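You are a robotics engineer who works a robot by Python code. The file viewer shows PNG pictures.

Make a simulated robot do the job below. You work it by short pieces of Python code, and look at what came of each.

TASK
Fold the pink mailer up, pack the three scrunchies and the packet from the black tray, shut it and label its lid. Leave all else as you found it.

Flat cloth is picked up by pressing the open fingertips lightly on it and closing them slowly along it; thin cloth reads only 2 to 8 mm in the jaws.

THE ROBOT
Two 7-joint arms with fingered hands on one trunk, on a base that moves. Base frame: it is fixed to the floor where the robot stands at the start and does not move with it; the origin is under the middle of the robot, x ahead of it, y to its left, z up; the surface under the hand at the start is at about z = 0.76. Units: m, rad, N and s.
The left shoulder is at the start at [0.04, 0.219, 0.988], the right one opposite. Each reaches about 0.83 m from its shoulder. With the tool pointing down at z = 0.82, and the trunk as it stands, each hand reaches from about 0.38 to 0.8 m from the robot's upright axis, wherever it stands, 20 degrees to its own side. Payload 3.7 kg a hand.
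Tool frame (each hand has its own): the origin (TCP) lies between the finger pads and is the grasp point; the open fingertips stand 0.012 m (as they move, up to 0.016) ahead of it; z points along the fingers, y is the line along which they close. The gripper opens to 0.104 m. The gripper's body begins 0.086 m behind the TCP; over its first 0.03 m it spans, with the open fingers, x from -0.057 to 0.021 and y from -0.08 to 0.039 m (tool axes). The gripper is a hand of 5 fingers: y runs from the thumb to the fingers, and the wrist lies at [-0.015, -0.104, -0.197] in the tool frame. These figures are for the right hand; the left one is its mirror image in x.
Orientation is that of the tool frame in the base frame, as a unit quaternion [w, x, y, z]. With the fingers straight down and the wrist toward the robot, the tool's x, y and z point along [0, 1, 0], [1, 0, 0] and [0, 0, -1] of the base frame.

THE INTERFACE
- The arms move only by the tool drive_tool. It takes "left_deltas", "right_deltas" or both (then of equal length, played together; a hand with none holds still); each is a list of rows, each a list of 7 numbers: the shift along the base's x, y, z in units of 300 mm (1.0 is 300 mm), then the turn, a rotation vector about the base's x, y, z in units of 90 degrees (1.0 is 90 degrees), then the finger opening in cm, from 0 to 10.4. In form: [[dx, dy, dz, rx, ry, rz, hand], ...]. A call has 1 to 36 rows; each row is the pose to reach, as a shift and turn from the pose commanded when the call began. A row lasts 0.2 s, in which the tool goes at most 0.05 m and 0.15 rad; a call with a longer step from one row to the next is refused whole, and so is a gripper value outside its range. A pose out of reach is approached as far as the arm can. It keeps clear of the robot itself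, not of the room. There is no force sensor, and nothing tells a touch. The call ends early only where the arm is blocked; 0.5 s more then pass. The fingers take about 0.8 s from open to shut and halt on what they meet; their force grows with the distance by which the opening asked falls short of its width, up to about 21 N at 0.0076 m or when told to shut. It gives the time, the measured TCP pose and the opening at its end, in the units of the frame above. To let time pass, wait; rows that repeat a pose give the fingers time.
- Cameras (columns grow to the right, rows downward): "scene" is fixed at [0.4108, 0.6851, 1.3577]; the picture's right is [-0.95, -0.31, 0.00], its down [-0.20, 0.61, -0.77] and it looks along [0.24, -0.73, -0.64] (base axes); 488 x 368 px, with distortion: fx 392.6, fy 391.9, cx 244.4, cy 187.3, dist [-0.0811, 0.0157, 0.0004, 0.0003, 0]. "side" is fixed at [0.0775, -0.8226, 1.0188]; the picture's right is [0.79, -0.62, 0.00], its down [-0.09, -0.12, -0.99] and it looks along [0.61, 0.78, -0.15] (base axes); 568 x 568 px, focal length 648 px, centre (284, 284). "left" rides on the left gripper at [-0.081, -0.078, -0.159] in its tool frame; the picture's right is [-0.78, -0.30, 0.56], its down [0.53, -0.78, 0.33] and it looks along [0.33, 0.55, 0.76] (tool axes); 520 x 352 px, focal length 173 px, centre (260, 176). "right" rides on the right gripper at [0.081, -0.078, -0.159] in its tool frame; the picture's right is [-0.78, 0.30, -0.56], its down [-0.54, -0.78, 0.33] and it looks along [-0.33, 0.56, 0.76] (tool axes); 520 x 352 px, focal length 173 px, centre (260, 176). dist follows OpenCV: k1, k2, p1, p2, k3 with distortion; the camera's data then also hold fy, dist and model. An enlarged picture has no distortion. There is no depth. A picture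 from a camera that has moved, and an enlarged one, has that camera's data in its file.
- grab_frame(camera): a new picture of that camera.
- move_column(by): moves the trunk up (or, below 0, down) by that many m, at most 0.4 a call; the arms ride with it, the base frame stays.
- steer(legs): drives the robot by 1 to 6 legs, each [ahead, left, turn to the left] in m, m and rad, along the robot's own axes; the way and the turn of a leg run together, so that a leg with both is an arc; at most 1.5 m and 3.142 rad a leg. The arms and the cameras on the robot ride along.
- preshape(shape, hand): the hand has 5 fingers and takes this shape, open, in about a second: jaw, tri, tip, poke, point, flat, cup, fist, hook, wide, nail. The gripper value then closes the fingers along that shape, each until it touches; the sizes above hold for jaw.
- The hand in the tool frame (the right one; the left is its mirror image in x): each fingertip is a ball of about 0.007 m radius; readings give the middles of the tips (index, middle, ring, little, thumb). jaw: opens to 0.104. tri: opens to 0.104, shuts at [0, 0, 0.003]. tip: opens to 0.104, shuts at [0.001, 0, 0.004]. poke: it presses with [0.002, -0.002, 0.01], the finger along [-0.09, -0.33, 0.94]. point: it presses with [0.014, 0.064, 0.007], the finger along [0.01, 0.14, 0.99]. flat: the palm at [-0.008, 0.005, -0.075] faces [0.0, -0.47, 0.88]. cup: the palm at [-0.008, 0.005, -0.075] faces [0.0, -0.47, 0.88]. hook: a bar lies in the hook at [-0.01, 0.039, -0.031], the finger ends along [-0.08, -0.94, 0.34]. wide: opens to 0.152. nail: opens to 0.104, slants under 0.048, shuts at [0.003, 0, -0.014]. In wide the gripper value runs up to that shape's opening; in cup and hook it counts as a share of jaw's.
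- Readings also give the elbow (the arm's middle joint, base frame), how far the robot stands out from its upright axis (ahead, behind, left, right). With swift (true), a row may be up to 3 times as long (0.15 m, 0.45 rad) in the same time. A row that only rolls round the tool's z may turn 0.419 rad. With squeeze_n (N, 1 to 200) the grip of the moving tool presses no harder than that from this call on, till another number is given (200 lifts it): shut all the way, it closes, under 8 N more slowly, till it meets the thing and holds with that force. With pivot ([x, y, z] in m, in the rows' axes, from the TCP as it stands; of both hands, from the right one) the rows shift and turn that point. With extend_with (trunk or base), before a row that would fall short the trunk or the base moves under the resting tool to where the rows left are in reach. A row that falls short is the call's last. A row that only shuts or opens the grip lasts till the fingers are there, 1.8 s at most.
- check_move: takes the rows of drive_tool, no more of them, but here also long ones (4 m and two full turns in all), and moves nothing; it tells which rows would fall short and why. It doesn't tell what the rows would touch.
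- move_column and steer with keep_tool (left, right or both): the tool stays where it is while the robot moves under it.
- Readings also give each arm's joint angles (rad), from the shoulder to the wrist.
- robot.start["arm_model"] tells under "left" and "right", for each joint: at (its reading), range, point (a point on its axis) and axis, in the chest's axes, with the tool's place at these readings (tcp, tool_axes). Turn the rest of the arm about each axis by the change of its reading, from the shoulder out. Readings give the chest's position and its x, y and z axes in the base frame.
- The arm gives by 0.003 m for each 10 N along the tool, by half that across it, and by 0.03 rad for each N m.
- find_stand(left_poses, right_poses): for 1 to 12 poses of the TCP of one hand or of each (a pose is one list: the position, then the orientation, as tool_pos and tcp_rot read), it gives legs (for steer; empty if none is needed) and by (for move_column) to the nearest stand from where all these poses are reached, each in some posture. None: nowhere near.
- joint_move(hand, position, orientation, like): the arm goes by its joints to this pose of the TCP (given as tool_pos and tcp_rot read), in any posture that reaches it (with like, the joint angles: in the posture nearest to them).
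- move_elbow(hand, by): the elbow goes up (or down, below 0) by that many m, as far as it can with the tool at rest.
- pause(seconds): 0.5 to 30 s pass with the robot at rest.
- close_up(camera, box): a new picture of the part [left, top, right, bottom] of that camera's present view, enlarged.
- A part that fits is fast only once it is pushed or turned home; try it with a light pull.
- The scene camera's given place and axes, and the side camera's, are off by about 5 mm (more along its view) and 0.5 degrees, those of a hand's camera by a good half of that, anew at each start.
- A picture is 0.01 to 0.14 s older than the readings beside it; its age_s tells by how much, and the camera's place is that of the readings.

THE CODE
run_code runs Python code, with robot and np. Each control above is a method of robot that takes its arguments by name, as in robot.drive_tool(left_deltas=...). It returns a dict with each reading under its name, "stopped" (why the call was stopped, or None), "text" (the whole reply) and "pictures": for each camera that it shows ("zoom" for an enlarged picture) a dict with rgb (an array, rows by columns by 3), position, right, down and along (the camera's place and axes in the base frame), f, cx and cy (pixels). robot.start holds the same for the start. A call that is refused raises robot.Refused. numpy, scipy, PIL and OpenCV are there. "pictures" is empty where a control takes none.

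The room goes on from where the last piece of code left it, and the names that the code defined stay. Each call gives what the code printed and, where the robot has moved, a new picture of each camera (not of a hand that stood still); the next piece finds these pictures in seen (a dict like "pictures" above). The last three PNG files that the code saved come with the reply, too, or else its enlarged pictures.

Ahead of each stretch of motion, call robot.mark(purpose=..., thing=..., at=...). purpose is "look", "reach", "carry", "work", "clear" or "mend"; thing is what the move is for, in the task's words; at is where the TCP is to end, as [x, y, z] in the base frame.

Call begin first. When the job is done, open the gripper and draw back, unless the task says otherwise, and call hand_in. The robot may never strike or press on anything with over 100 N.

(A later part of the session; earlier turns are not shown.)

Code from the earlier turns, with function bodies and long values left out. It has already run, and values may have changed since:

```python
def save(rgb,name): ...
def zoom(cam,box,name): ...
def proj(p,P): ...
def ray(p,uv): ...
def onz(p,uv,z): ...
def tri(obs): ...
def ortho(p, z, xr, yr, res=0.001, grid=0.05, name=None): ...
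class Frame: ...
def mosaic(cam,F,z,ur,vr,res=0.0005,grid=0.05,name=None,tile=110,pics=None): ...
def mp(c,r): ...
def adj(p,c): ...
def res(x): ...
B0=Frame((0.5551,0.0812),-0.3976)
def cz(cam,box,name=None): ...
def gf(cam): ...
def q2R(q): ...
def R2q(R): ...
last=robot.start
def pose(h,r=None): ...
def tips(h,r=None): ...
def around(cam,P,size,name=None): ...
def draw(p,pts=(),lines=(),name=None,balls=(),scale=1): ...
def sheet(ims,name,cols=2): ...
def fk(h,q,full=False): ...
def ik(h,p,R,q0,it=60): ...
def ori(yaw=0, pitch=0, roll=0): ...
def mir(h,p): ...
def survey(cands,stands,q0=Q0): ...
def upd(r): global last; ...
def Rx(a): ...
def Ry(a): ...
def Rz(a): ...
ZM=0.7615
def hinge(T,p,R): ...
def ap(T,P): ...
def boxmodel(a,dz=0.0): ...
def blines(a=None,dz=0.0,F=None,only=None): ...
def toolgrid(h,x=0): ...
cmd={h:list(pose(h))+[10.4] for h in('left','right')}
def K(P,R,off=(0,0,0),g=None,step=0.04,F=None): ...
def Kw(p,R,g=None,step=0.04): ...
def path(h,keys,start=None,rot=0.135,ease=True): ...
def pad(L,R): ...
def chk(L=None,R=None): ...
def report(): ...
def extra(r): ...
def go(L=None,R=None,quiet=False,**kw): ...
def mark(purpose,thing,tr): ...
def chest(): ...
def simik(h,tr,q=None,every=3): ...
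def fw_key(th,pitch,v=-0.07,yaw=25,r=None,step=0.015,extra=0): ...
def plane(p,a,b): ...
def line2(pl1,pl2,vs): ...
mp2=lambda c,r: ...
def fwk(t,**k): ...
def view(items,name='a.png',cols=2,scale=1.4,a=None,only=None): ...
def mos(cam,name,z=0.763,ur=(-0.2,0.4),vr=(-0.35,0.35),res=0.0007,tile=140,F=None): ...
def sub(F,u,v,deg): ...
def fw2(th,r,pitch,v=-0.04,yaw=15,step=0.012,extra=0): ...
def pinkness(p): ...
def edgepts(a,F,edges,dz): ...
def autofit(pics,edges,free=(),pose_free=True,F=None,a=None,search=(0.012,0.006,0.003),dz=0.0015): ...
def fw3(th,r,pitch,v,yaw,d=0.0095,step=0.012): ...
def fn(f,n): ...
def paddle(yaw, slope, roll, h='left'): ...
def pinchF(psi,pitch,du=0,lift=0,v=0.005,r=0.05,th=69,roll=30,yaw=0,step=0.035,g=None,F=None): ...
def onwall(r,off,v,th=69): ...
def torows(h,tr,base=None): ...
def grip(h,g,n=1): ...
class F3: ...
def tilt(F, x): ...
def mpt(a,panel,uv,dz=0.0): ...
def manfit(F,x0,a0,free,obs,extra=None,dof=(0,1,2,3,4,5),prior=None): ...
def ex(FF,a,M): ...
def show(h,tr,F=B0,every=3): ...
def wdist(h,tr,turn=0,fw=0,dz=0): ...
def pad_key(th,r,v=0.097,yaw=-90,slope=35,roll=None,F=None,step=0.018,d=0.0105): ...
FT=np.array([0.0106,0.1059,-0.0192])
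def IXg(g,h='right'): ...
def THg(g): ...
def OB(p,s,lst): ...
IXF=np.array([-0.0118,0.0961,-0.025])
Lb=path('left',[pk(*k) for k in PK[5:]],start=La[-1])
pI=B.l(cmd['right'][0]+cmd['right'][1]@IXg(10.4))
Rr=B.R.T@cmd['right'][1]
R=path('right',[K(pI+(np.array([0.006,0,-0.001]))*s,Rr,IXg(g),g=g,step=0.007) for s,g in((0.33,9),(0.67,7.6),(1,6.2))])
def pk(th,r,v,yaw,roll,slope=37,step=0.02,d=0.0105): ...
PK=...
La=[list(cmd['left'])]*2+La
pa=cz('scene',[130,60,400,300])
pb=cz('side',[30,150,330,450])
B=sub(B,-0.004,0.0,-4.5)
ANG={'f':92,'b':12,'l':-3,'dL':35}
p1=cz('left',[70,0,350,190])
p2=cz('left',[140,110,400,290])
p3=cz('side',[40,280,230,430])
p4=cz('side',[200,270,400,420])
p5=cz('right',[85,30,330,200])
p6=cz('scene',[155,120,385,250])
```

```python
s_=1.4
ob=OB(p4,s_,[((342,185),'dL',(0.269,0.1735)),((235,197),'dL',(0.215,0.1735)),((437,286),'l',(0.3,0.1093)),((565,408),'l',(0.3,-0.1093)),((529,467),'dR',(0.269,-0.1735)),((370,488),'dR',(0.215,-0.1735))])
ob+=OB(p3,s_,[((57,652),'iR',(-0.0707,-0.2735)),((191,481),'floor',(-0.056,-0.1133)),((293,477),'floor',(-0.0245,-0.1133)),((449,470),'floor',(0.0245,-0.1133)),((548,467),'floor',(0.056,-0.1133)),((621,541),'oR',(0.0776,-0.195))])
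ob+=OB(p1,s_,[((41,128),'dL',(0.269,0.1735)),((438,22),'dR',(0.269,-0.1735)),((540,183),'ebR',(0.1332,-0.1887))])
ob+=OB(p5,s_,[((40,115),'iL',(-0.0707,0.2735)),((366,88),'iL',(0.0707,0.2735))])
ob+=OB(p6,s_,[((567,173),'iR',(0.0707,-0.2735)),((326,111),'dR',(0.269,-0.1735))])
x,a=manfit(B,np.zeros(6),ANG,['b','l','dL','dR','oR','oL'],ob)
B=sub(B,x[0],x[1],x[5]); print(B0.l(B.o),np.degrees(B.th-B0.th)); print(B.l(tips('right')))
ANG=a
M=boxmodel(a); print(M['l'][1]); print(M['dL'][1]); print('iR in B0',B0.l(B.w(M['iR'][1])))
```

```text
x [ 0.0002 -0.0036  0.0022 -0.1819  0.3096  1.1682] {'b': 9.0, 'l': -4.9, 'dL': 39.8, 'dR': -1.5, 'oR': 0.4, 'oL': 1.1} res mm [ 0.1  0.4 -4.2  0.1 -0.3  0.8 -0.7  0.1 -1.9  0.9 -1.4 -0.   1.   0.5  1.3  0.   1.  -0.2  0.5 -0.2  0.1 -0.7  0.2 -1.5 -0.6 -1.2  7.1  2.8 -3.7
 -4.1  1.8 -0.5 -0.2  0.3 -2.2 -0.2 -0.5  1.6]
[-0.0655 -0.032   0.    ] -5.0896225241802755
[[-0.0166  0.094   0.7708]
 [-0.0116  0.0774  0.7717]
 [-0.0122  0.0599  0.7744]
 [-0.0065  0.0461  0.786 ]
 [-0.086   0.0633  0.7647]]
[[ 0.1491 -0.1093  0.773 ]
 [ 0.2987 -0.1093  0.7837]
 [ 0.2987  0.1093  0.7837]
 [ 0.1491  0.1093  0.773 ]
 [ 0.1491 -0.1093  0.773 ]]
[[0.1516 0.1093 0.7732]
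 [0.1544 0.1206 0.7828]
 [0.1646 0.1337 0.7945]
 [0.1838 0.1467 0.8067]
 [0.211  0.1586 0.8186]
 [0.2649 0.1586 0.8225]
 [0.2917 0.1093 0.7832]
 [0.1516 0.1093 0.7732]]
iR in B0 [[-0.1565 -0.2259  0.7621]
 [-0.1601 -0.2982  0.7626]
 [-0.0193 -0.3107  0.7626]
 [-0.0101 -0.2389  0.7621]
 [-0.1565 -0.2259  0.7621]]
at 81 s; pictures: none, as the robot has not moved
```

```python
def simik2(h,tr,fw=0,left=0,turn=0,dz=0,every=3,q=None):
    c,Rc=chest(); c=c+Rc@np.array([fw,left,0])+[0,0,dz]; Rc=Rz(turn)@Rc
    q=np.array(last[h+'_joint angles']) if q is None else q
    for i,(p,R,g) in enumerate(tr):
        q,e,er=ik(h,Rc.T@(p-c),Rc.T@R,q,80 if i==0 else 30); PP=fk(h,q,True)[2]@Rc.T+c
        if i%every==0 or i==len(tr)-1 or e>0.002: print(i,np.round(q,2),'err %.3f %.2f'%(e,er),'elb',np.round(B0.l(PP[3]),2),'wr',np.round(B0.l(PP[5]),2),'d %.3f'%np.linalg.norm(PP[5]-PP[1]))
    return q
def pkm(th,r,v,yaw,roll,slope=33,step=0.02,d=0.0095,off=None):
    t=np.radians(th)
    return K([0.076+r*np.cos(t)+d*np.sin(t),v,ZM+r*np.sin(t)-d*np.cos(t)],paddle(yaw,slope,roll),FT if off is None else off,step=step)
T=path('left',[K([0.2,0.2,0.84],paddle(-85,33,30),FT),K([0.205,0.15,0.775],paddle(-85,30,5),FT),pkm(10,0.13,0.105,-85,8),pkm(35,0.13,0.105,-85,30),pkm(65,0.13,0.105,-88,60),pkm(90,0.09,0.09,-93,100),pkm(135,0.09,0.09,-90,135)])
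_=simik2('left',T,0.06,0,-5,every=4); _=simik2('right',[cmd['right']],0.06,0,-5)
```

```text
0 [ 0.94  0.68 -0.67  1.12  2.   -1.92  0.38] err 0.000 0.00 elb [-0.15  0.36  0.96] wr [0.13 0.3  1.  ] d 0.539
3 [ 1.23  0.53 -0.92  0.4   2.14 -2.01  0.4 ] err 0.009 0.04 elb [-0.1   0.31  1.02] wr [0.18 0.36 0.98] d 0.606
4 [ 1.23  0.52 -0.85  0.34  2.1  -2.01  0.5 ] err 0.004 0.06 elb [-0.1   0.31  1.02] wr [0.18 0.38 0.97] d 0.608
5 [ 1.15  0.56 -0.67  0.45  2.05 -2.01  0.71] err 0.015 0.04 elb [-0.11  0.33  1.  ] wr [0.17 0.39 0.97] d 0.603
6 [ 1.21  0.49 -0.58  0.22  1.95 -2.01  0.72] err 0.005 0.06 elb [-0.1   0.31  1.01] wr [0.17 0.4  0.95] d 0.611
7 [ 1.12  0.53 -0.45  0.37  1.93 -2.    0.93] err 0.012 0.02 elb [-0.11  0.32  0.99] wr [0.16 0.4  0.95] d 0.607
8 [ 1.11  0.49 -0.37  0.29  1.88 -1.98  0.99] err 0.007 0.01 elb [-0.11  0.31  0.99] wr [0.16 0.4  0.92] d 0.610
9 [ 1.03  0.45 -0.29  0.3   1.85 -1.9   1.09] err 0.008 0.01 elb [-0.12  0.3   0.97] wr [0.15 0.38 0.89] d 0.609
10 [ 1.06  0.39 -0.25  0.16  1.81 -1.84  1.11] err 0.002 0.01 elb [-0.11  0.28  0.97] wr [0.15 0.36 0.86] d 0.611
12 [ 0.92  0.36 -0.23  0.48  1.82 -1.73  1.27] err 0.000 0.00 elb [-0.13  0.27  0.93] wr [0.16 0.32 0.87] d 0.602
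16 [ 0.89  0.42 -0.27  0.79  1.87 -1.84  1.14] err 0.000 0.00 elb [-0.14  0.29  0.93] wr [0.16 0.31 0.93] d 0.579
20 [ 0.89  0.52 -0.37  1.04  1.95 -1.97  0.83] err 0.000 0.00 elb [-0.14  0.32  0.94] wr [0.14 0.3  1.  ] d 0.549
24 [ 0.9   0.6  -0.56  1.18  1.94 -1.98  0.32] err 0.000 0.00 elb [-0.15  0.34  0.94] wr [0.13 0.27 1.  ] d 0.529
28 [ 0.79  0.79 -0.66  1.57  1.87 -1.8  -0.1 ] err 0.000 0.00 elb [-0.19  0.39  0.95] wr [0.06 0.26 1.01] d 0.460
30 [ 0.71  0.89 -0.67  1.75  1.84 -1.68 -0.25] err 0.000 0.00 elb [-0.22  0.41  0.95] wr [0.02 0.26 1.01] d 0.422
0 [ 0.63  0.08 -1.37  2.03  0.01 -1.74  1.11] err 0.000 0.00 elb [-0.23 -0.27  0.84] wr [-0.22  0.    0.95] d 0.355
at 81 s; pictures: none, as the robot has not moved
```

```python
B3=sub(B0,-0.060,-0.012,5.5)
LT=np.array([0.0534,0.0746,-0.0338])
FLAT=np.array([[-0.0118,0.0961,-0.025],[0.0106,0.1059,-0.0192],[0.0318,0.0983,-0.0234],[0.0534,0.0746,-0.0338],[-0.0411,0.057,-0.0468]])
def pinch2(psi,du,lift,F,v=0.045,roll=28,mis=0,step=0.03,g=None): return pinchF(psi,21-psi+mis,du,lift,v=v,roll=roll,step=step,g=g,F=F)
Ra=path('right',[K([-0.068,0.07,0.795],ori(14,10,8),g=8.5,step=0.015),pinch2(0,0,0,B,g=3,step=0.015)])
Bh=sub(B0,-0.062,-0.02,1.0)
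Rb=path('right',[pinch2(8,0.004,0.04,B,step=0.02),pinch2(20,0.022,0.11,Bh),pinch2(31,0.04,0.19,B3)],start=Ra[-1])
Rc_=path('right',[pinch2(18,0.012,0.135,B3),pinch2(6,0.001,0.075,B3),pinch2(-6,0,0.012,B3),pinch2(-7,0,0.001,B3,step=0.01)],start=Rb[-1])
print(wdist('right',Ra+Rb+Rc_))
La=path('left',[K([0.12,0.20,0.875],paddle(-80,35,65),FT,F=B3),K([0.19,0.235,0.84],paddle(-76,34,15),FT,F=B3),K([0.195,0.225,0.81],paddle(-76,33,-3),FT,F=B3)])
Lb=path('left',[K([0.205,0.15,0.783],paddle(-78,31,-8),FT,F=B3,step=0.02),K([0.213,0.072,0.7755],paddle(-78,30,-8),FT,F=B3,step=0.02)],start=La[-1])
print(wdist('left',La+Lb)); show('left',La+Lb)
r=chk(La+Lb,Ra+Rb+Rc_)
```

```text
[0.37  0.353 0.337 0.319 0.302 0.288 0.283 0.277 0.268 0.265 0.273 0.291 0.314 0.341 0.358 0.333 0.293 0.264 0.248 0.248 0.263 0.277 0.28 ]
[0.589 0.577 0.569 0.562 0.556 0.561 0.569 0.579 0.589 0.595 0.596 0.593 0.59  0.588 0.589 0.589 0.589 0.589 0.588 0.587 0.586 0.585]
0 tcp [-0.019  0.152  0.911] cam [0.091 0.224 1.054] wrist [0.106 0.314 1.   ]
3 tcp [-0.031  0.221  0.951] cam [0.073 0.339 1.066] wrist [0.042 0.424 1.01 ]
6 tcp [0.003 0.241 0.953] cam [0.094 0.396 1.028] wrist [0.025 0.461 0.98 ]
9 tcp [0.067 0.262 0.947] cam [0.13  0.444 0.979] wrist [0.035 0.483 0.951]
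12 tcp [0.109 0.269 0.921] cam [0.129 0.463 0.915] wrist [0.023 0.475 0.917]
15 tcp [0.125 0.24  0.895] cam [0.135 0.433 0.878] wrist [0.029 0.441 0.889]
18 tcp [0.142 0.18  0.878] cam [0.15  0.373 0.854] wrist [0.045 0.381 0.868]
21 tcp [0.152 0.125 0.874] cam [0.16  0.318 0.847] wrist [0.055 0.326 0.86 ]
21 tcp [0.152 0.125 0.874] cam [0.16  0.318 0.847] wrist [0.055 0.326 0.86 ]
23 rows; every row is in reach
left fingertips at the last pose, as now bent (base frame): [[0.743, 0.107, 0.78], [0.719, 0.099, 0.776], [0.698, 0.107, 0.783], [0.679, 0.128, 0.803], [0.774, 0.147, 0.798]]
right fingertips at the last pose, as now bent (base frame): [[0.444, 0.163, 0.821], [0.442, 0.148, 0.814], [0.434, 0.134, 0.807], [0.429, 0.116, 0.811], [0.379, 0.178, 0.784]]
at 81 s; pictures: scene, side
```

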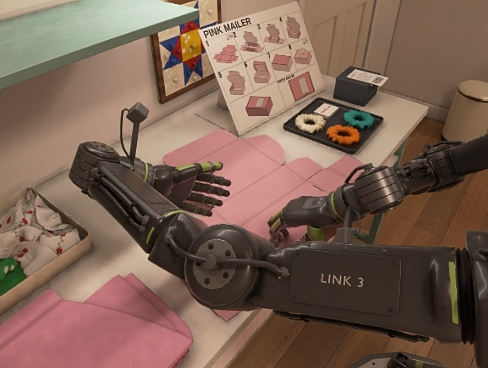

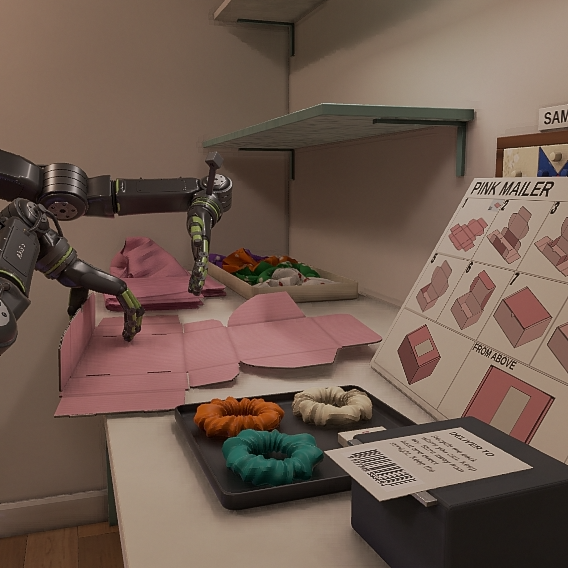

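```python
mark('mend','pinch the front wall of the pink mailer again',Ra)
go(La,Ra,quiet=True)
go(None,grip('right',0),squeeze_n=20,quiet=True)
mark('mend','lift and square the pink mailer',Rb)
go(None,Rb)
ANG={'f':69,'b':12,'l':-3,'dL':40}
x2=np.array([0.029,0,0.151,0,31,0]); Ft=tilt(B3,x2)
pa=cz('scene',[110,70,370,265]); pb=cz('side',[60,150,400,450]); pc_=cz('left',[150,60,400,340]); pd_=cz('right',[60,80,380,300])
sheet([draw(p,lines=blines(F=Ft),scale=1.4) for p in(pa,pd_,pc_,pb)],'a.png')
```

```text
>> left joints allow a turn about the tool's z of: [2.269, -0.175]
  >> right joints allow a turn about the tool's z of: [0.873, -3.84]
  >> right joints allow a turn about the tool's z of: [0.873, -3.84]
  >> right joints allow a turn about the tool's z of: [2.269, -4.014]
left tcp [0.1518 0.3144 0.9118] err mm [-0.5 -0.7  0.4] rot [ 0.002 -0.002  0.002] w 0.0959 q [ 0.87  0.73 -0.63  0.74  2.38 -1.39  1.52] elb [-0.23  0.41  0.96]
right tcp [-0.0313  0.059   1.0023] err mm [ 0.2 -0.6  1.6] rot [-0.003 -0.001 -0.   ] w 0.0285 q [ 1.17  0.22 -0.82  2.03  0.97 -1.82  1.47] elb [-0.08 -0.28  0.99]
at 89 s; pictures: scene, right, left, side, a.png
```

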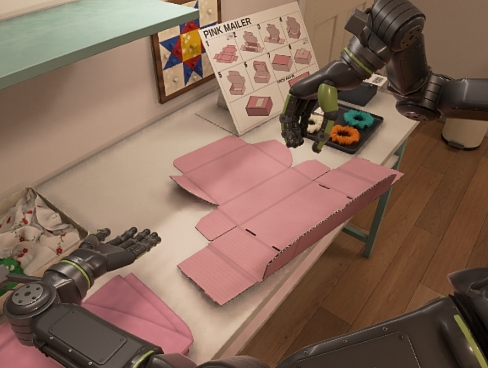

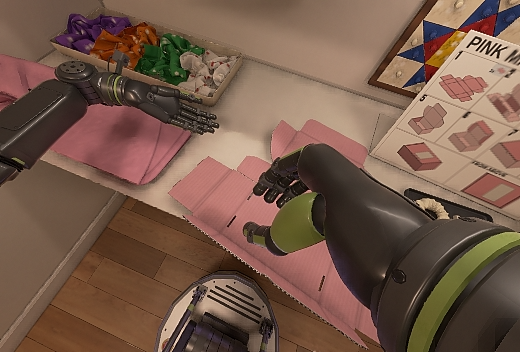

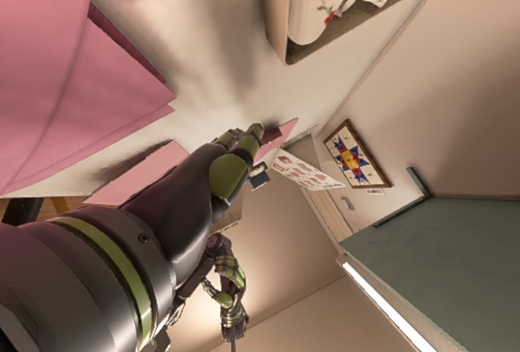

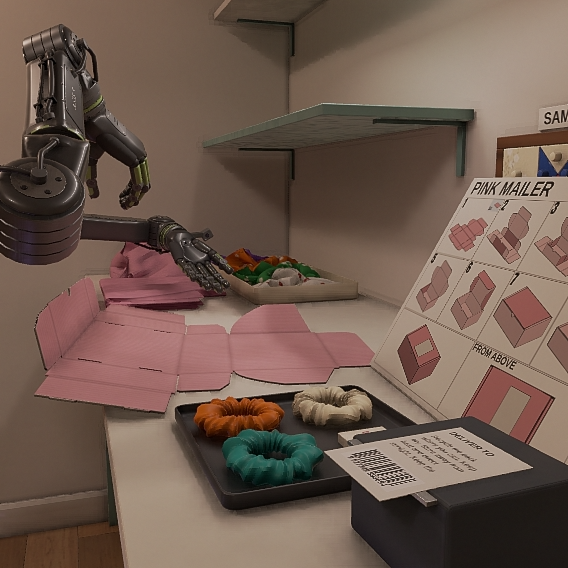

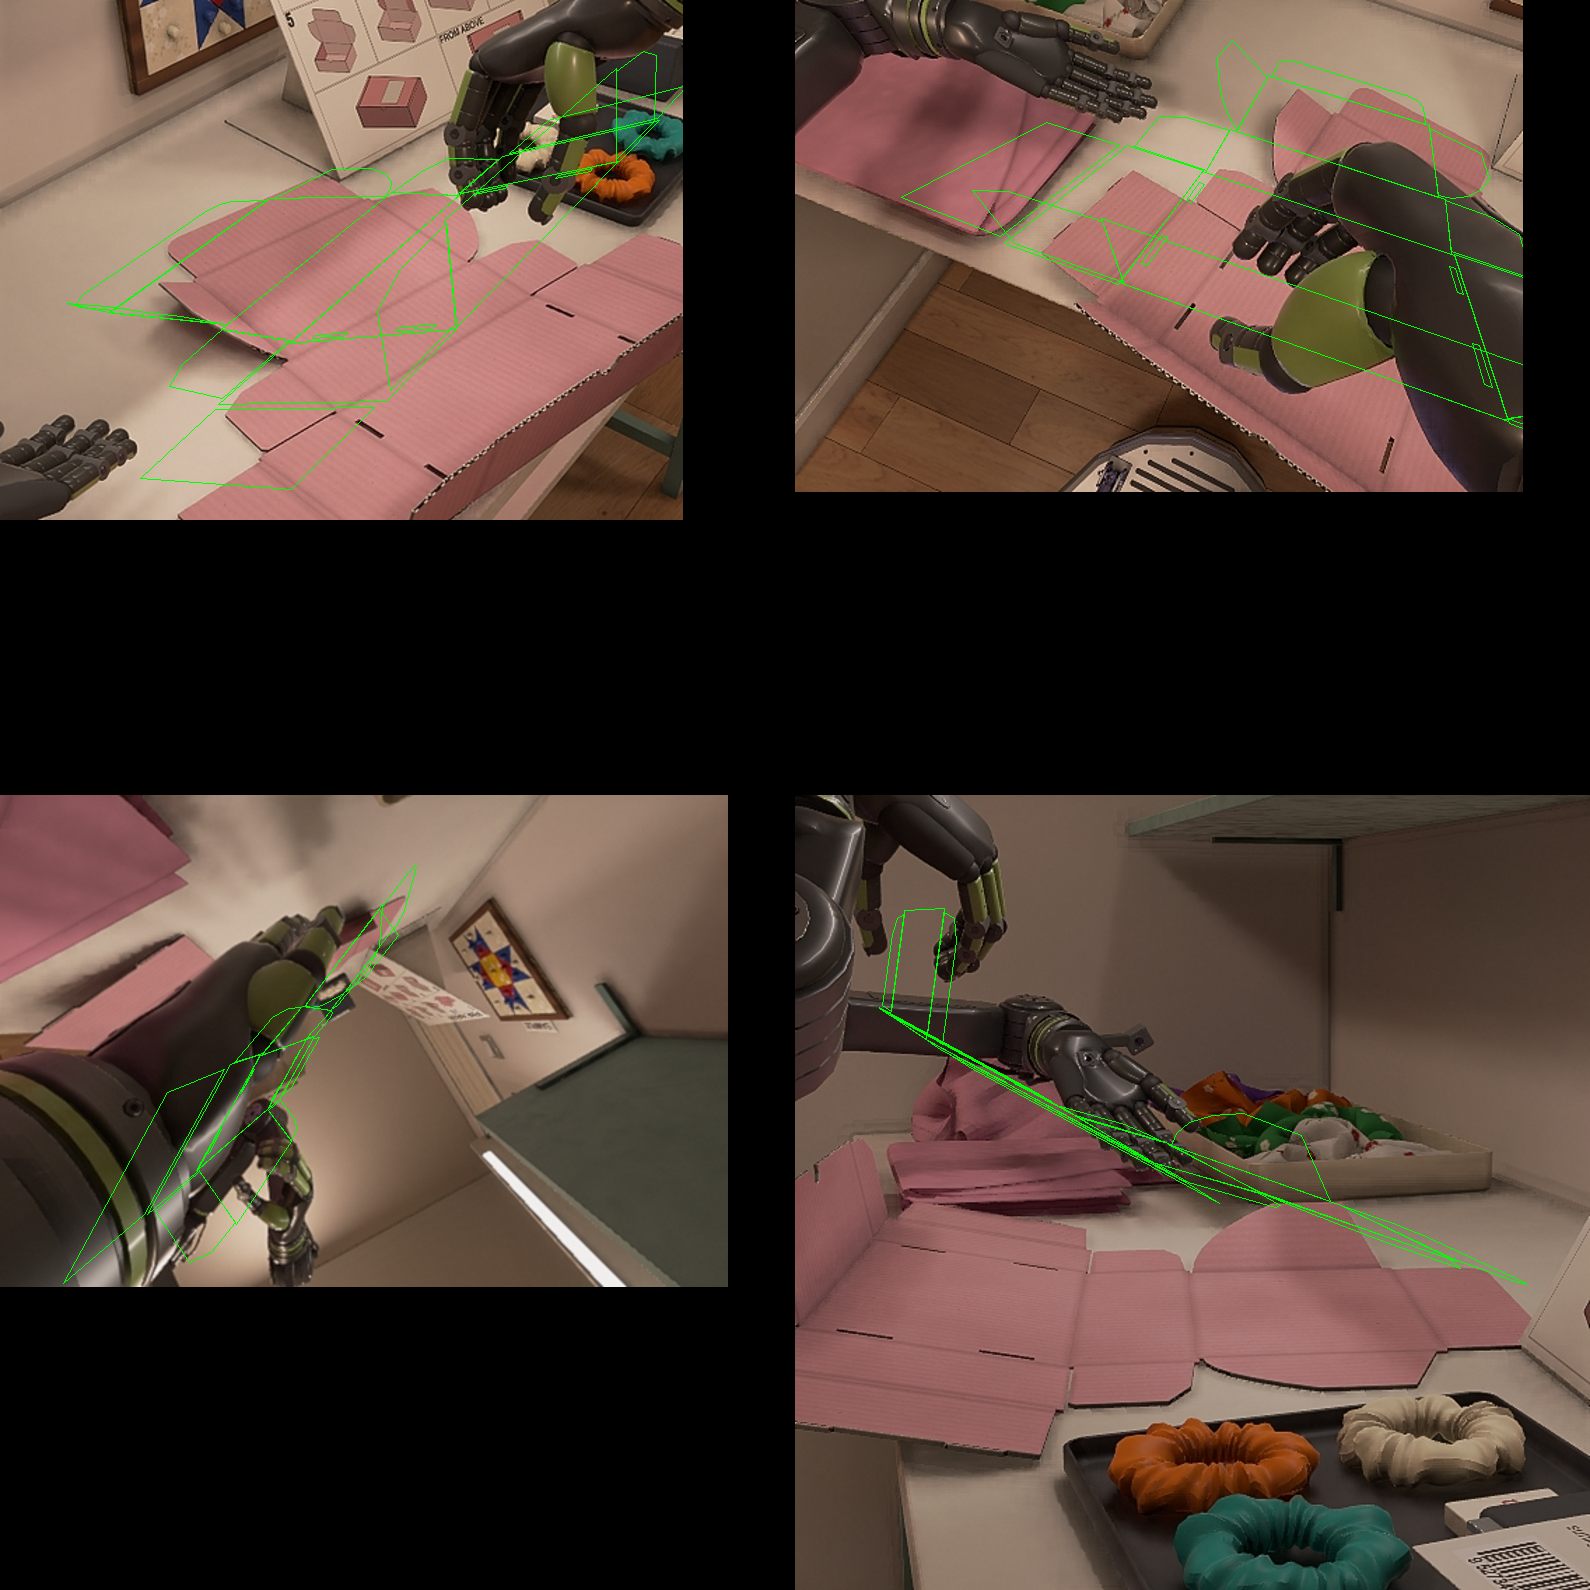

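```python
pa=cz('scene',[155,125,415,320]); pb=cz('side',[20,250,390,450]); pd_=cz('right',[150,100,420,352])
sheet([draw(p,scale=1.6) for p in(pa,pb,pd_)],'a.png')
```

```text
at 89 s; pictures: a.png
```

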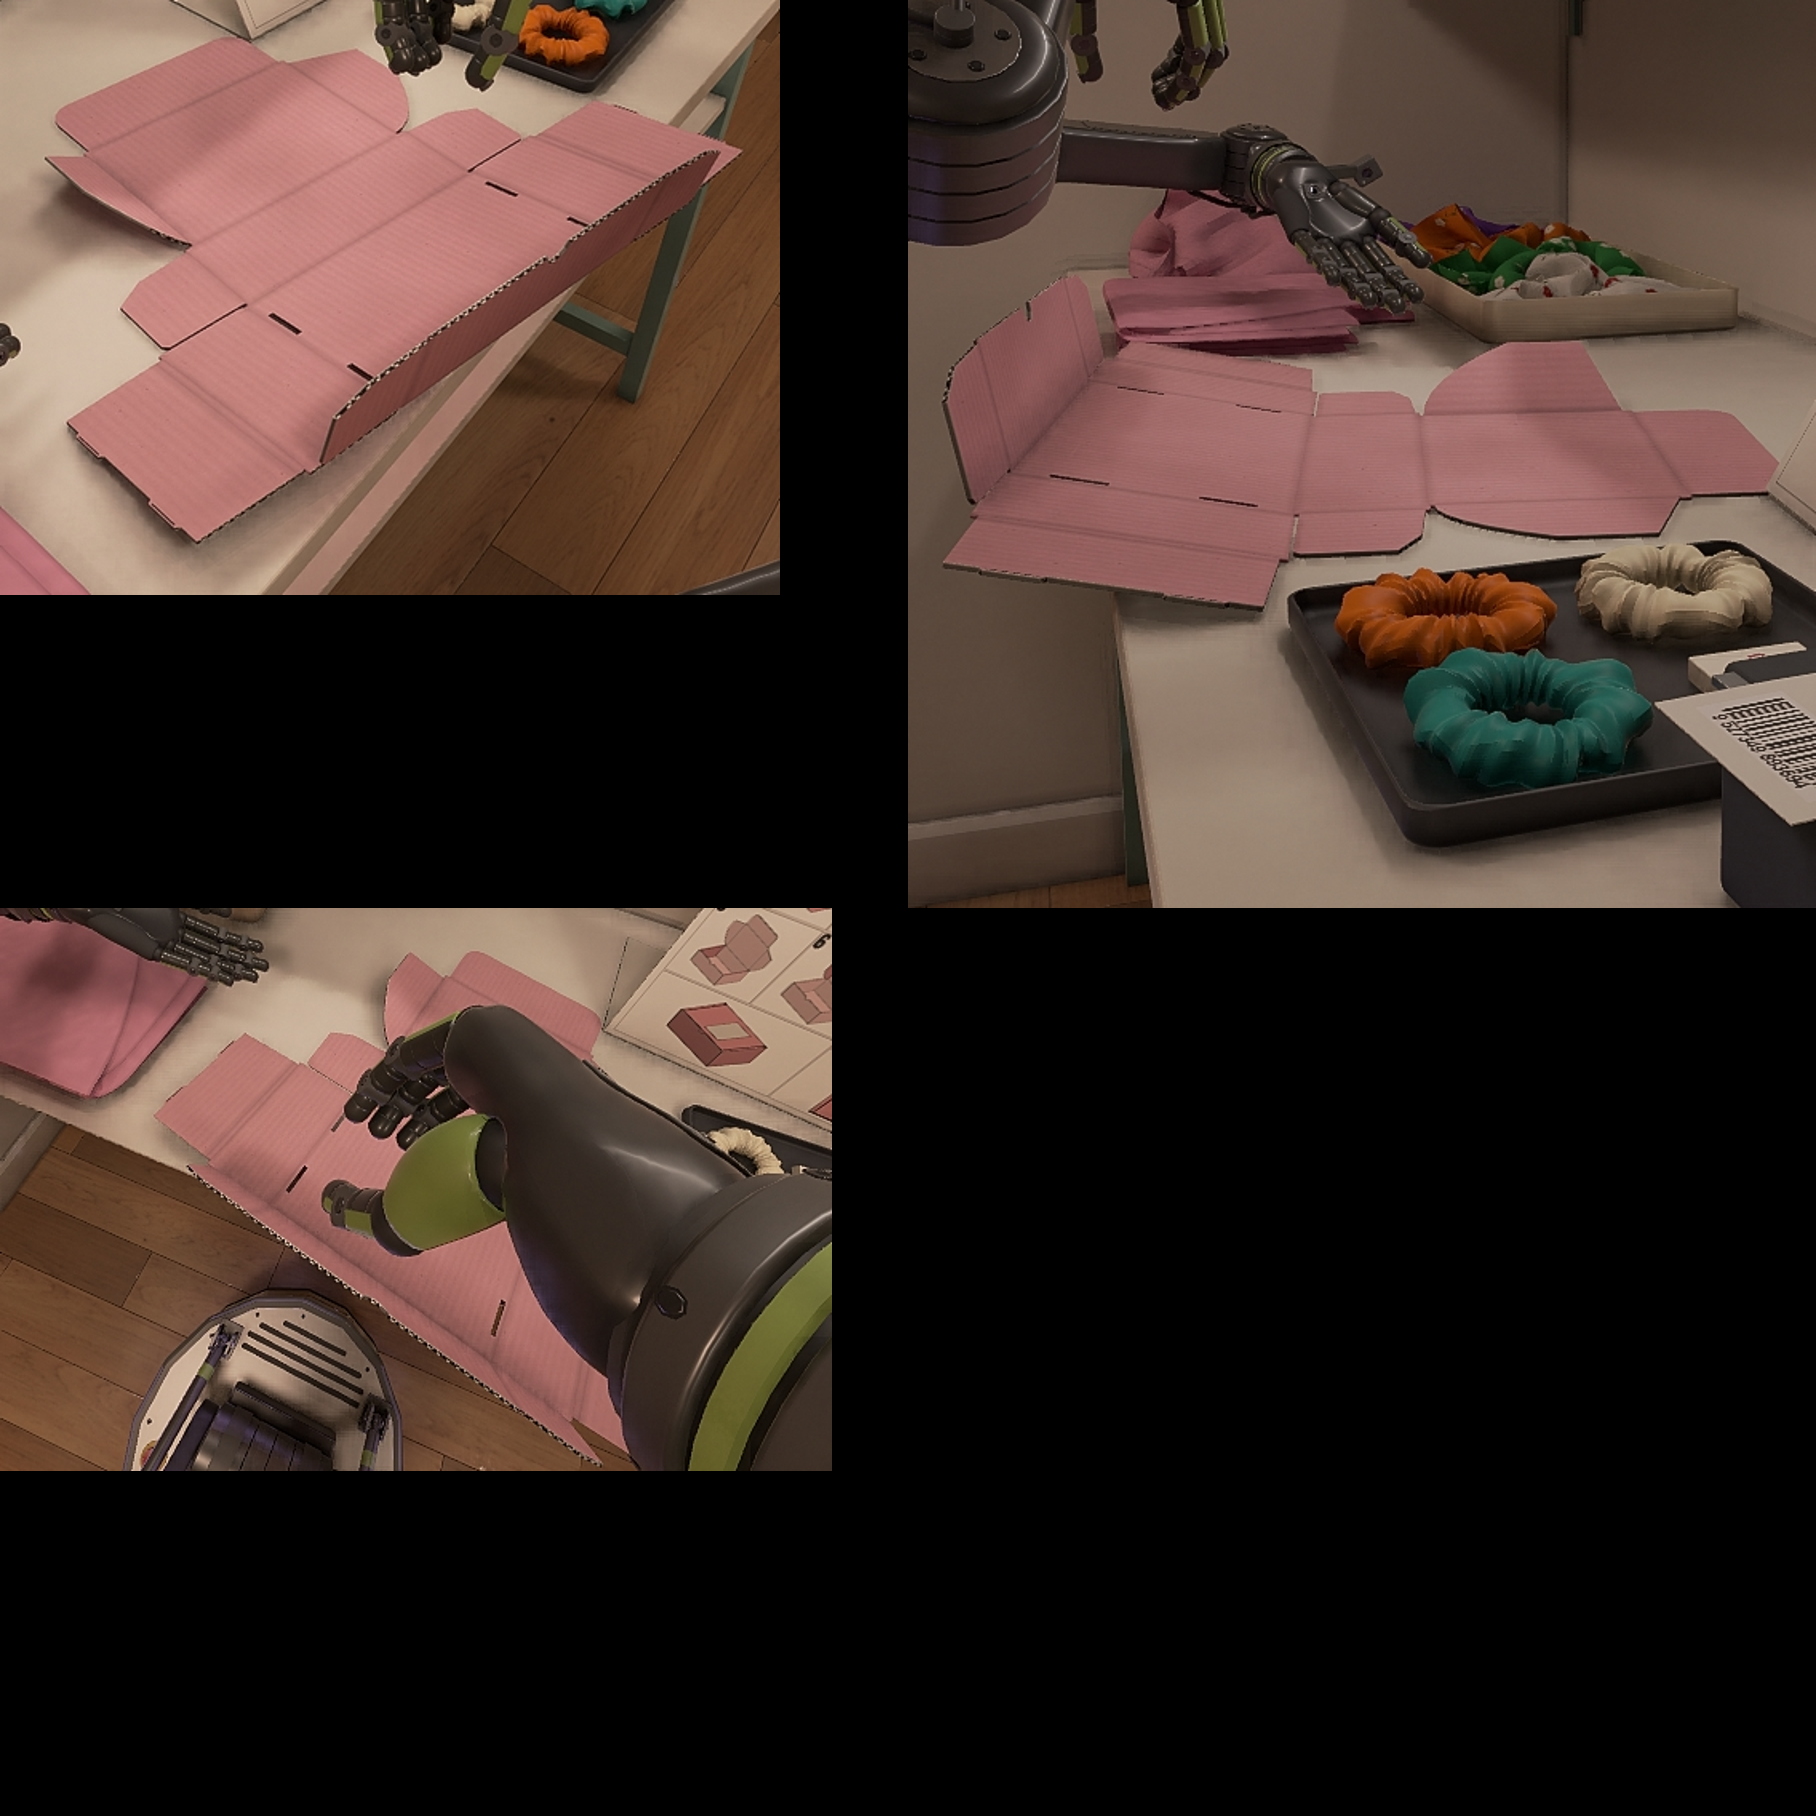

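```python
s_=1.6
ob=OB(pa,s_,[((46,158),'dL',(0.269,0.1735)),((357,51),'dR',(0.269,-0.1735)),((68,423),'iL',(0.0707,0.2735)),((197,541),'iL',(-0.0707,0.2735)),((594,100),'iR',(0.0707,-0.2735)),((741,150),'iR',(-0.0707,-0.2735)),((271,315),'floor',(0.056,0.1133)),((298,332),'floor',(0.0245,0.1133)),((487,183),'floor',(0.056,-0.1133)),((122,311),'ebL',(0.1332,0.1887)),((477,109),'ebR',(0.1332,-0.1887)),((332,421),'efL',(-0.1332,0.1887)),((719,152),'efR',(-0.1332,-0.1887))])
ob+=OB(pb,s_,[((35,565),'iR',(-0.0707,-0.2735)),((354,609),'iR',(0.0707,-0.2735)),((678,344),'dL',(0.269,0.1735)),((142,476),'floor',(-0.056,-0.1133)),((349,505),'floor',(0.056,-0.1133)),((37,403),'efR',(-0.1332,-0.1887)),((757,533),'dR',(0.269,-0.1735)),((214,343),'iL',(-0.0707,0.2735)),((404,370),'iL',(0.0707,0.2735))])
ob+=OB(pd_,s_,[((155,207),'iL',(-0.0707,0.2735)),((246,125),'iL',(0.0707,0.2735)),((408,45),'dL',(0.269,0.1735)),((601,557),'efR',(-0.1332,-0.1887))])
x,a=manfit(B,[0,0,0.012,0,10,-6],{'f':69,'b':12,'l':0,'dL':40},['f','b','l','dL','oR','oL'],ob)
Ft=tilt(B,x); M=boxmodel(a)
print(B0.l(Ft.w(M['floor'][1]))); print(B0.l(Ft.w(M['f'][1])))
B=sub(B,x[0],x[1],x[5]); print(B0.l(B.o),np.degrees(B.th-B0.th)); ANG=a
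```

```text
x [-0.0035 -0.0066  0.0159  0.066  10.2753 -3.5178] {'f': 67.4, 'b': 9.8, 'l': -0.0, 'dL': 37.8, 'oR': 0.9, 'oL': -0.2} res mm [-1.1  1.3 -1.7 -0.4 -1.2 -0.2  0.6  2.3  0.4  0.1  1.8  1.5 -0.4  0.   1.4  1.6 -1.1 -0.1 -1.9 -1.5 -1.1 -0.5  1.7 -0.6  0.9 -1.2  0.9  0.1  1.4
 -1.  -5.3  0.2  0.5  0.8  0.5  0.7  0.7  0.1 -4.6  0.9  7.2 -0.8  0.2 -0.6 -0.2  2.2  0.4  0.4  3.3 -0.1  1.8  0.8]
[[-0.1613 -0.1452  0.7908]
 [-0.1255  0.0911  0.7911]
 [ 0.0224  0.0687  0.764 ]
 [-0.0135 -0.1676  0.7637]
 [-0.1613 -0.1452  0.7908]]
[[-0.1609 -0.1423  0.7908]
 [-0.1767 -0.1399  0.8641]
 [-0.1418  0.0904  0.8643]
 [-0.126   0.0881  0.7911]
 [-0.1609 -0.1423  0.7908]]
[-0.0695 -0.0383  0.    ] -8.607429784905841
at 89 s; pictures: none, as the robot has not moved
```

```python
def pinch2(psi,du,lift,F,v=0.045,roll=28,mis=0,step=0.03,g=None,r=0.05): return pinchF(psi,22.5-psi+mis,du,lift,v=v,roll=roll,step=step,g=g,F=F,th=67.5,r=r)
Ra=path('right',[pinch2(10.3,0.0012,0.029,B,g=4.5,r=0.10,step=0.035),pinch2(10.3,0.0012,0.029,B,g=3,step=0.02,r=0.048)])
r=chk(None,Ra); assert 'every row' in r['text']
mark('mend','pinch the front wall of the pink mailer again',Ra)
go(None,Ra,quiet=True)
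go(None,grip('right',0),squeeze_n=20)
Bh=sub(B0,-0.066,-0.024,-1.5)
Rb=path('right',[pinch2(13,0.002,0.055,sub(B,0,0.003,1.5),step=0.018),pinch2(21,0.014,0.12,Bh,step=0.025),pinch2(31,0.04,0.19,B3,step=0.025)])
assert max(t[2] for t in Rb)==0
r=chk(None,Rb); assert 'every row' in r['text']
mark('mend','lift and square the pink mailer',Rb)
go(None,Rb)
x2=np.array([0.029,0,0.151,0,31,0]); Ft=tilt(B3,x2)
pa=cz('scene',[110,70,370,265]); pb=cz('side',[60,150,400,450]); pc_=cz('left',[150,60,400,340]); pd_=cz('right',[60,80,380,300])
sheet([draw(p,lines=blines(F=Ft),scale=1.4) for p in(pa,pd_,pc_,pb)],'a.png')
```

```text
7 rows; every row is in reach
right fingertips at the last pose, as now bent (base frame): [[0.45, 0.15, 0.841], [0.443, 0.136, 0.833], [0.436, 0.122, 0.829], [0.428, 0.105, 0.833], [0.409, 0.167, 0.83]]
  >> right joints allow a turn about the tool's z of: [0.349, -4.887]
  >> right joints allow a turn about the tool's z of: [0.349, -4.887]
left tcp [0.1352 0.3298 0.9118] err mm [-0.5 -0.8  0.4] rot [ 0.002 -0.002  0.002] w 0.0959 q [ 0.88  0.73 -0.63  0.74  2.37 -1.39  1.53] elb [-0.26  0.4   0.95]
right tcp [-0.0837  0.0451  0.8375] err mm [1.2 0.1 0.1] rot [-0.  0.  0.] w 0.0 q [ 0.94  0.38 -1.57  2.37 -0.01 -1.72  1.97] elb [-0.1  -0.33  0.92]
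8 rows; every row is in reach
right fingertips at the last pose, as now bent (base frame): [[0.488, 0.15, 0.999], [0.483, 0.136, 0.992], [0.476, 0.121, 0.987], [0.471, 0.102, 0.99], [0.475, 0.148, 0.999]]
  >> right joints allow a turn about the tool's z of: [2.269, -4.014]
left tcp [0.1352 0.3298 0.9118] err mm [-0.5 -0.8  0.4] rot [ 0.002 -0.003 -0.001] w 0.0959 q [ 0.87  0.73 -0.63  0.74  2.38 -1.39  1.52] elb [-0.26  0.4   0.95]
right tcp [-0.033   0.0628  1.0025] err mm [ 0.2 -1.3  1.5] rot [ 0.003 -0.003 -0.002] w 0.0 q [ 1.28  0.33 -0.95  2.07  1.04 -1.68  1.56] elb [-0.05 -0.3   1.02]
at 95 s; pictures: scene, right, side, a.png
```

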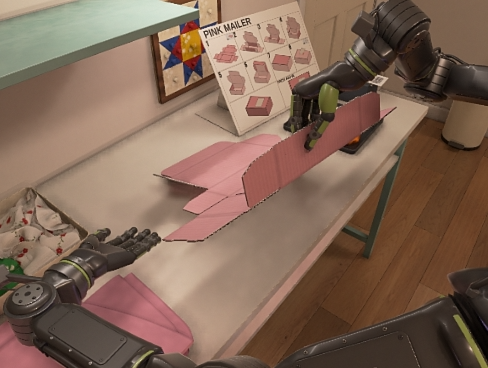

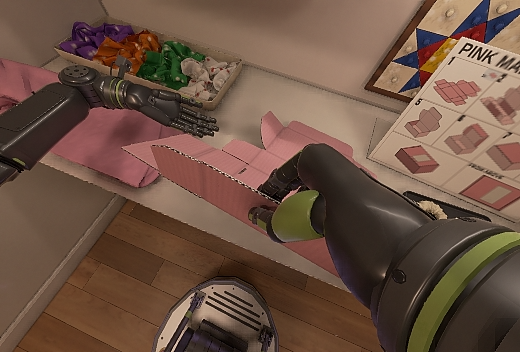

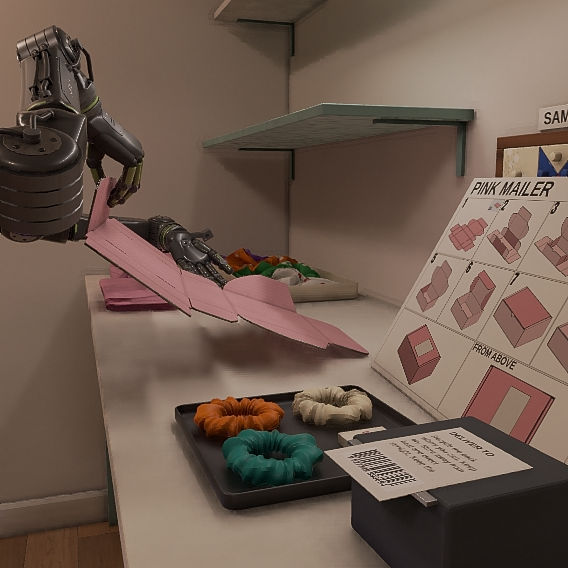

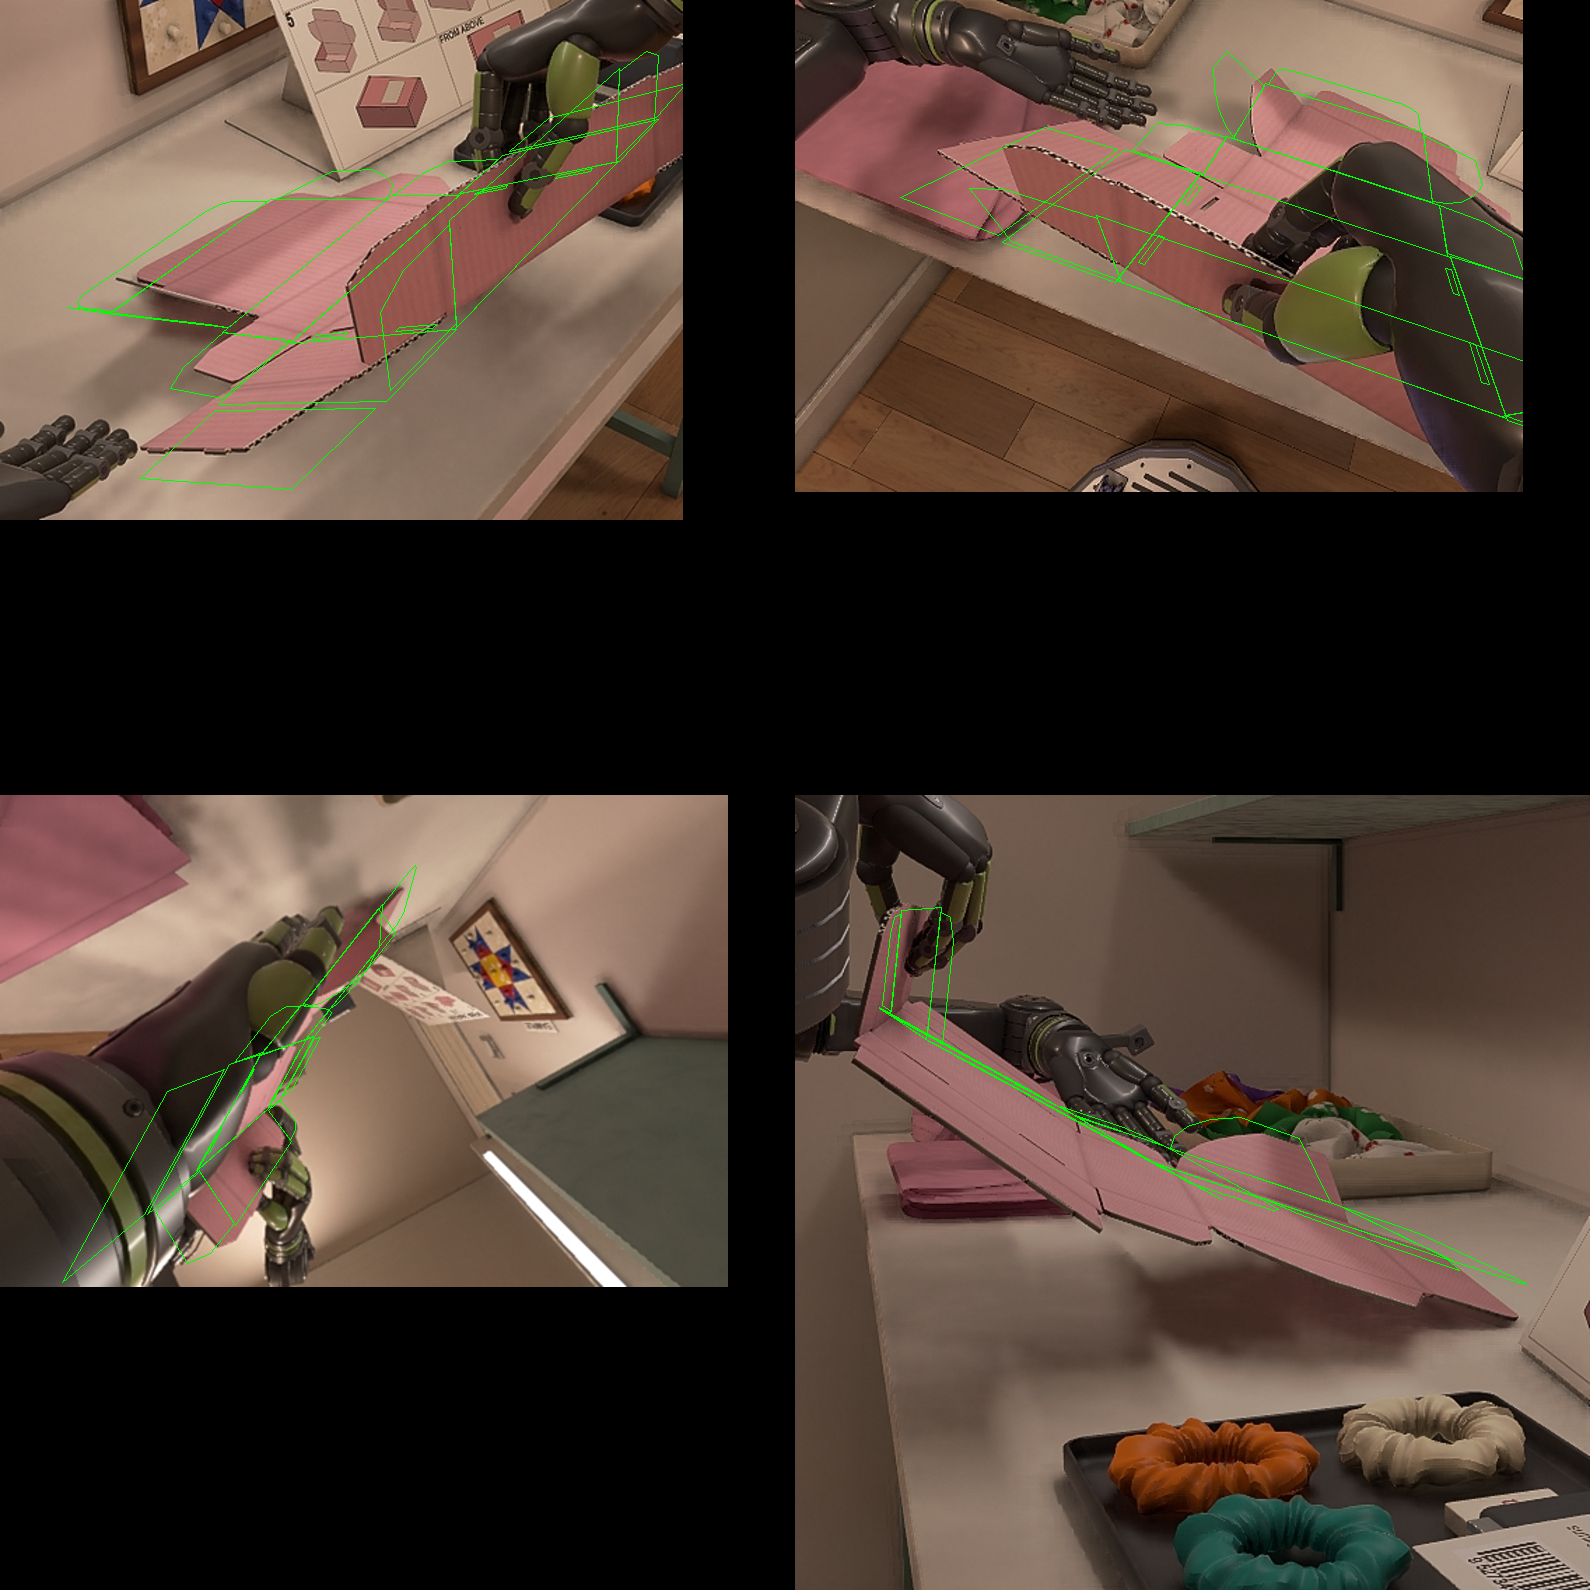

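```python
s_=1.4
ob=OB(pa,s_,[((116,279),'dL',(0.269,0.1735)),((195,369),'ebL',(0.1332,0.1887)),((233,382),'ebL',(0.081,0.1887)),((141,448),'iL',(0.0707,0.2735)),((247,451),'iL',(-0.0707,0.2735)),((347,289),'efL',(-0.1332,0.1887)),((362,362),'efL',(-0.081,0.1887)),((400,174),'dR',(0.269,-0.1735))])
ob+=OB(pd_,s_,[((143,152),'iL',(-0.0707,0.2735)),((477,68),'dL',(0.269,0.1735)),((211,150),'efL',(-0.1332,0.1887))])
ob+=OB(pb,s_,[((58,264),'iR',(-0.0707,-0.2735)),((306,436),'iR',(0.0707,-0.2735)),((406,447),'ebR',(0.1332,-0.1887)),((621,509),'dR',(0.269,-0.1735)),((720,523),'t',(0.363,-0.098))])
x,a=manfit(B3,[0.02,-0.01,0.145,4,32,-6],{'f':68,'b':13,'l':0,'dL':38},['f','b','l','dL'],ob)
Ft=tilt(B3,x); M=boxmodel(a)
for k in('l','t'): print(k,B3.l(Ft.w(M[k][1])))
print('pinch on wall',ap(np.linalg.inv(M['f'][0]),Ft.l(pose('right')[0]))); print('tips on wall',ap(np.linalg.inv(M['f'][0]),Ft.l(tips('right'))))
sheet([draw(p,lines=blines(a,F=Ft),scale=1.2) for p in(pa,pb,around('right',pose('right')[0],150))],'a.png',3)
```

```text
x [ 0.0138 -0.0105  0.1496 -0.3894 37.2299 -9.6232] {'f': 65.4, 'b': 14.7, 'l': 2.4, 'dL': 39.9} res mm [ 1.1 -0.9 -1.   0.6  0.6  0.2  0.   0.1 -0.7 -0.6  0.1 -1.9 -0.1  1.3 -0.6 -2.   0.1  1.8 -1.7 -0.3 -1.1 -1.  -0.5  0.3  0.2 -0.1 -1.1 -0.4 -0.3
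  1.6  2.1  1.4]
l [[ 0.123  -0.1397  0.8373]
 [ 0.2619 -0.163   0.7857]
 [ 0.2976  0.0527  0.7845]
 [ 0.1587  0.076   0.8361]
 [ 0.123  -0.1397  0.8373]]
t [[ 0.2626 -0.1587  0.7856]
 [ 0.3089 -0.1665  0.7684]
 [ 0.3221 -0.1616  0.7639]
 [ 0.3297 -0.1497  0.7618]
 [ 0.3575  0.018   0.7609]
 [ 0.354   0.0318  0.7629]
 [ 0.3431  0.0407  0.7673]
 [ 0.2968  0.0485  0.7845]
 [ 0.2626 -0.1587  0.7856]]
pinch on wall [-0.1227  0.046  -0.0004]
tips on wall [[-0.1219  0.0526  0.0055]
 [-0.1161  0.0393  0.0052]
 [-0.1121  0.0212  0.0053]
 [-0.1151  0.0039  0.0087]
 [-0.1206  0.0467 -0.0072]]
at 95 s; pictures: none, as the robot has not moved
```

```python
def pinch3(psi,du,lift,F,yaw=9,mis=0,step=0.03,v=0.046,r=0.047):
    a=np.radians(66.5+psi); P=np.array([-0.076+du-r*np.cos(a),v,ZM+lift+r*np.sin(a)])
    return K(P,ori(yaw,23.5-psi+mis,28),step=step,F=F)
print(B3.l(cmd['right'][0]))
Rb=path('right',[pinch3(36,0.037,0.197,B3,mis=4,step=0.01)]); print(B3.l(Rb[-1][0]),len(Rb))
Rc_=path('right',[pinch3(22,0.015,0.14,B3,mis=0),pinch3(8,0.004,0.075,B3,mis=-7),pinch3(-4,0,0.014,B3,mis=-3),pinch3(-6,0,0.001,B3,step=0.01)],start=Rb[-1])
print(wdist('right',Rb+Rc_)); r=chk(None,Rb+Rc_)
```

```text
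[-0.0286  0.045   1.001 ]
[-0.0288  0.046   1.0044] 2
[0.356 0.362 0.342 0.309 0.285 0.27  0.262 0.259 0.269 0.279 0.283]
11 rows; every row is in reach
right fingertips at the last pose, as now bent (base frame): [[0.422, 0.171, 0.805], [0.421, 0.158, 0.798], [0.418, 0.141, 0.794], [0.413, 0.123, 0.795], [0.41, 0.169, 0.799]]
at 95 s; pictures: scene, side
```

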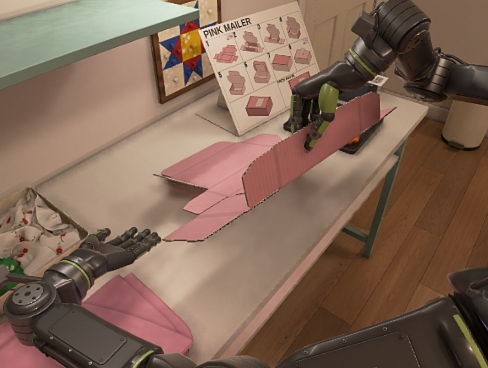

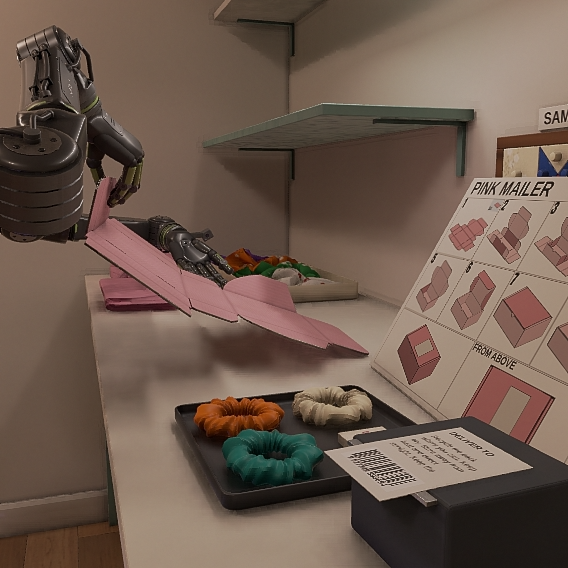

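```python
Rb=path('right',[pinch3(36,0.037,0.197,B3,mis=4,step=0.01)],rot=0.05)
mark('mend','square the pink mailer',Rb)
go(None,Rb)
x2=np.array([0.02,-0.003,0.152,0,37,-1.5]); Ft=tilt(B3,x2)
pa=cz('scene',[110,70,370,265]); pb=cz('side',[60,150,400,450]); pd_=cz('right',[60,80,380,300])
sheet([draw(p,lines=blines(a,F=Ft),scale=1.4) for p in(pa,pd_,pb)],'a.png')
```

```text
>> right joints allow a turn about the tool's z of: [2.443, -3.665]
left tcp [0.1354 0.3297 0.9118] err mm [-0.3 -0.9  0.4] rot [ 0.002 -0.002  0.002] w 0.0959 q [ 0.87  0.73 -0.63  0.74  2.38 -1.39  1.52] elb [-0.26  0.4   0.95]
right tcp [-0.0326  0.064   1.0039] err mm [ 1.1 -0.9 -0.5] rot [-0.002 -0.002 -0.001] w 0.0 q [ 1.27  0.34 -0.93  2.01  1.13 -1.61  1.38] elb [-0.05 -0.31  1.02]
at 96 s; pictures: scene, right, side, a.png
```

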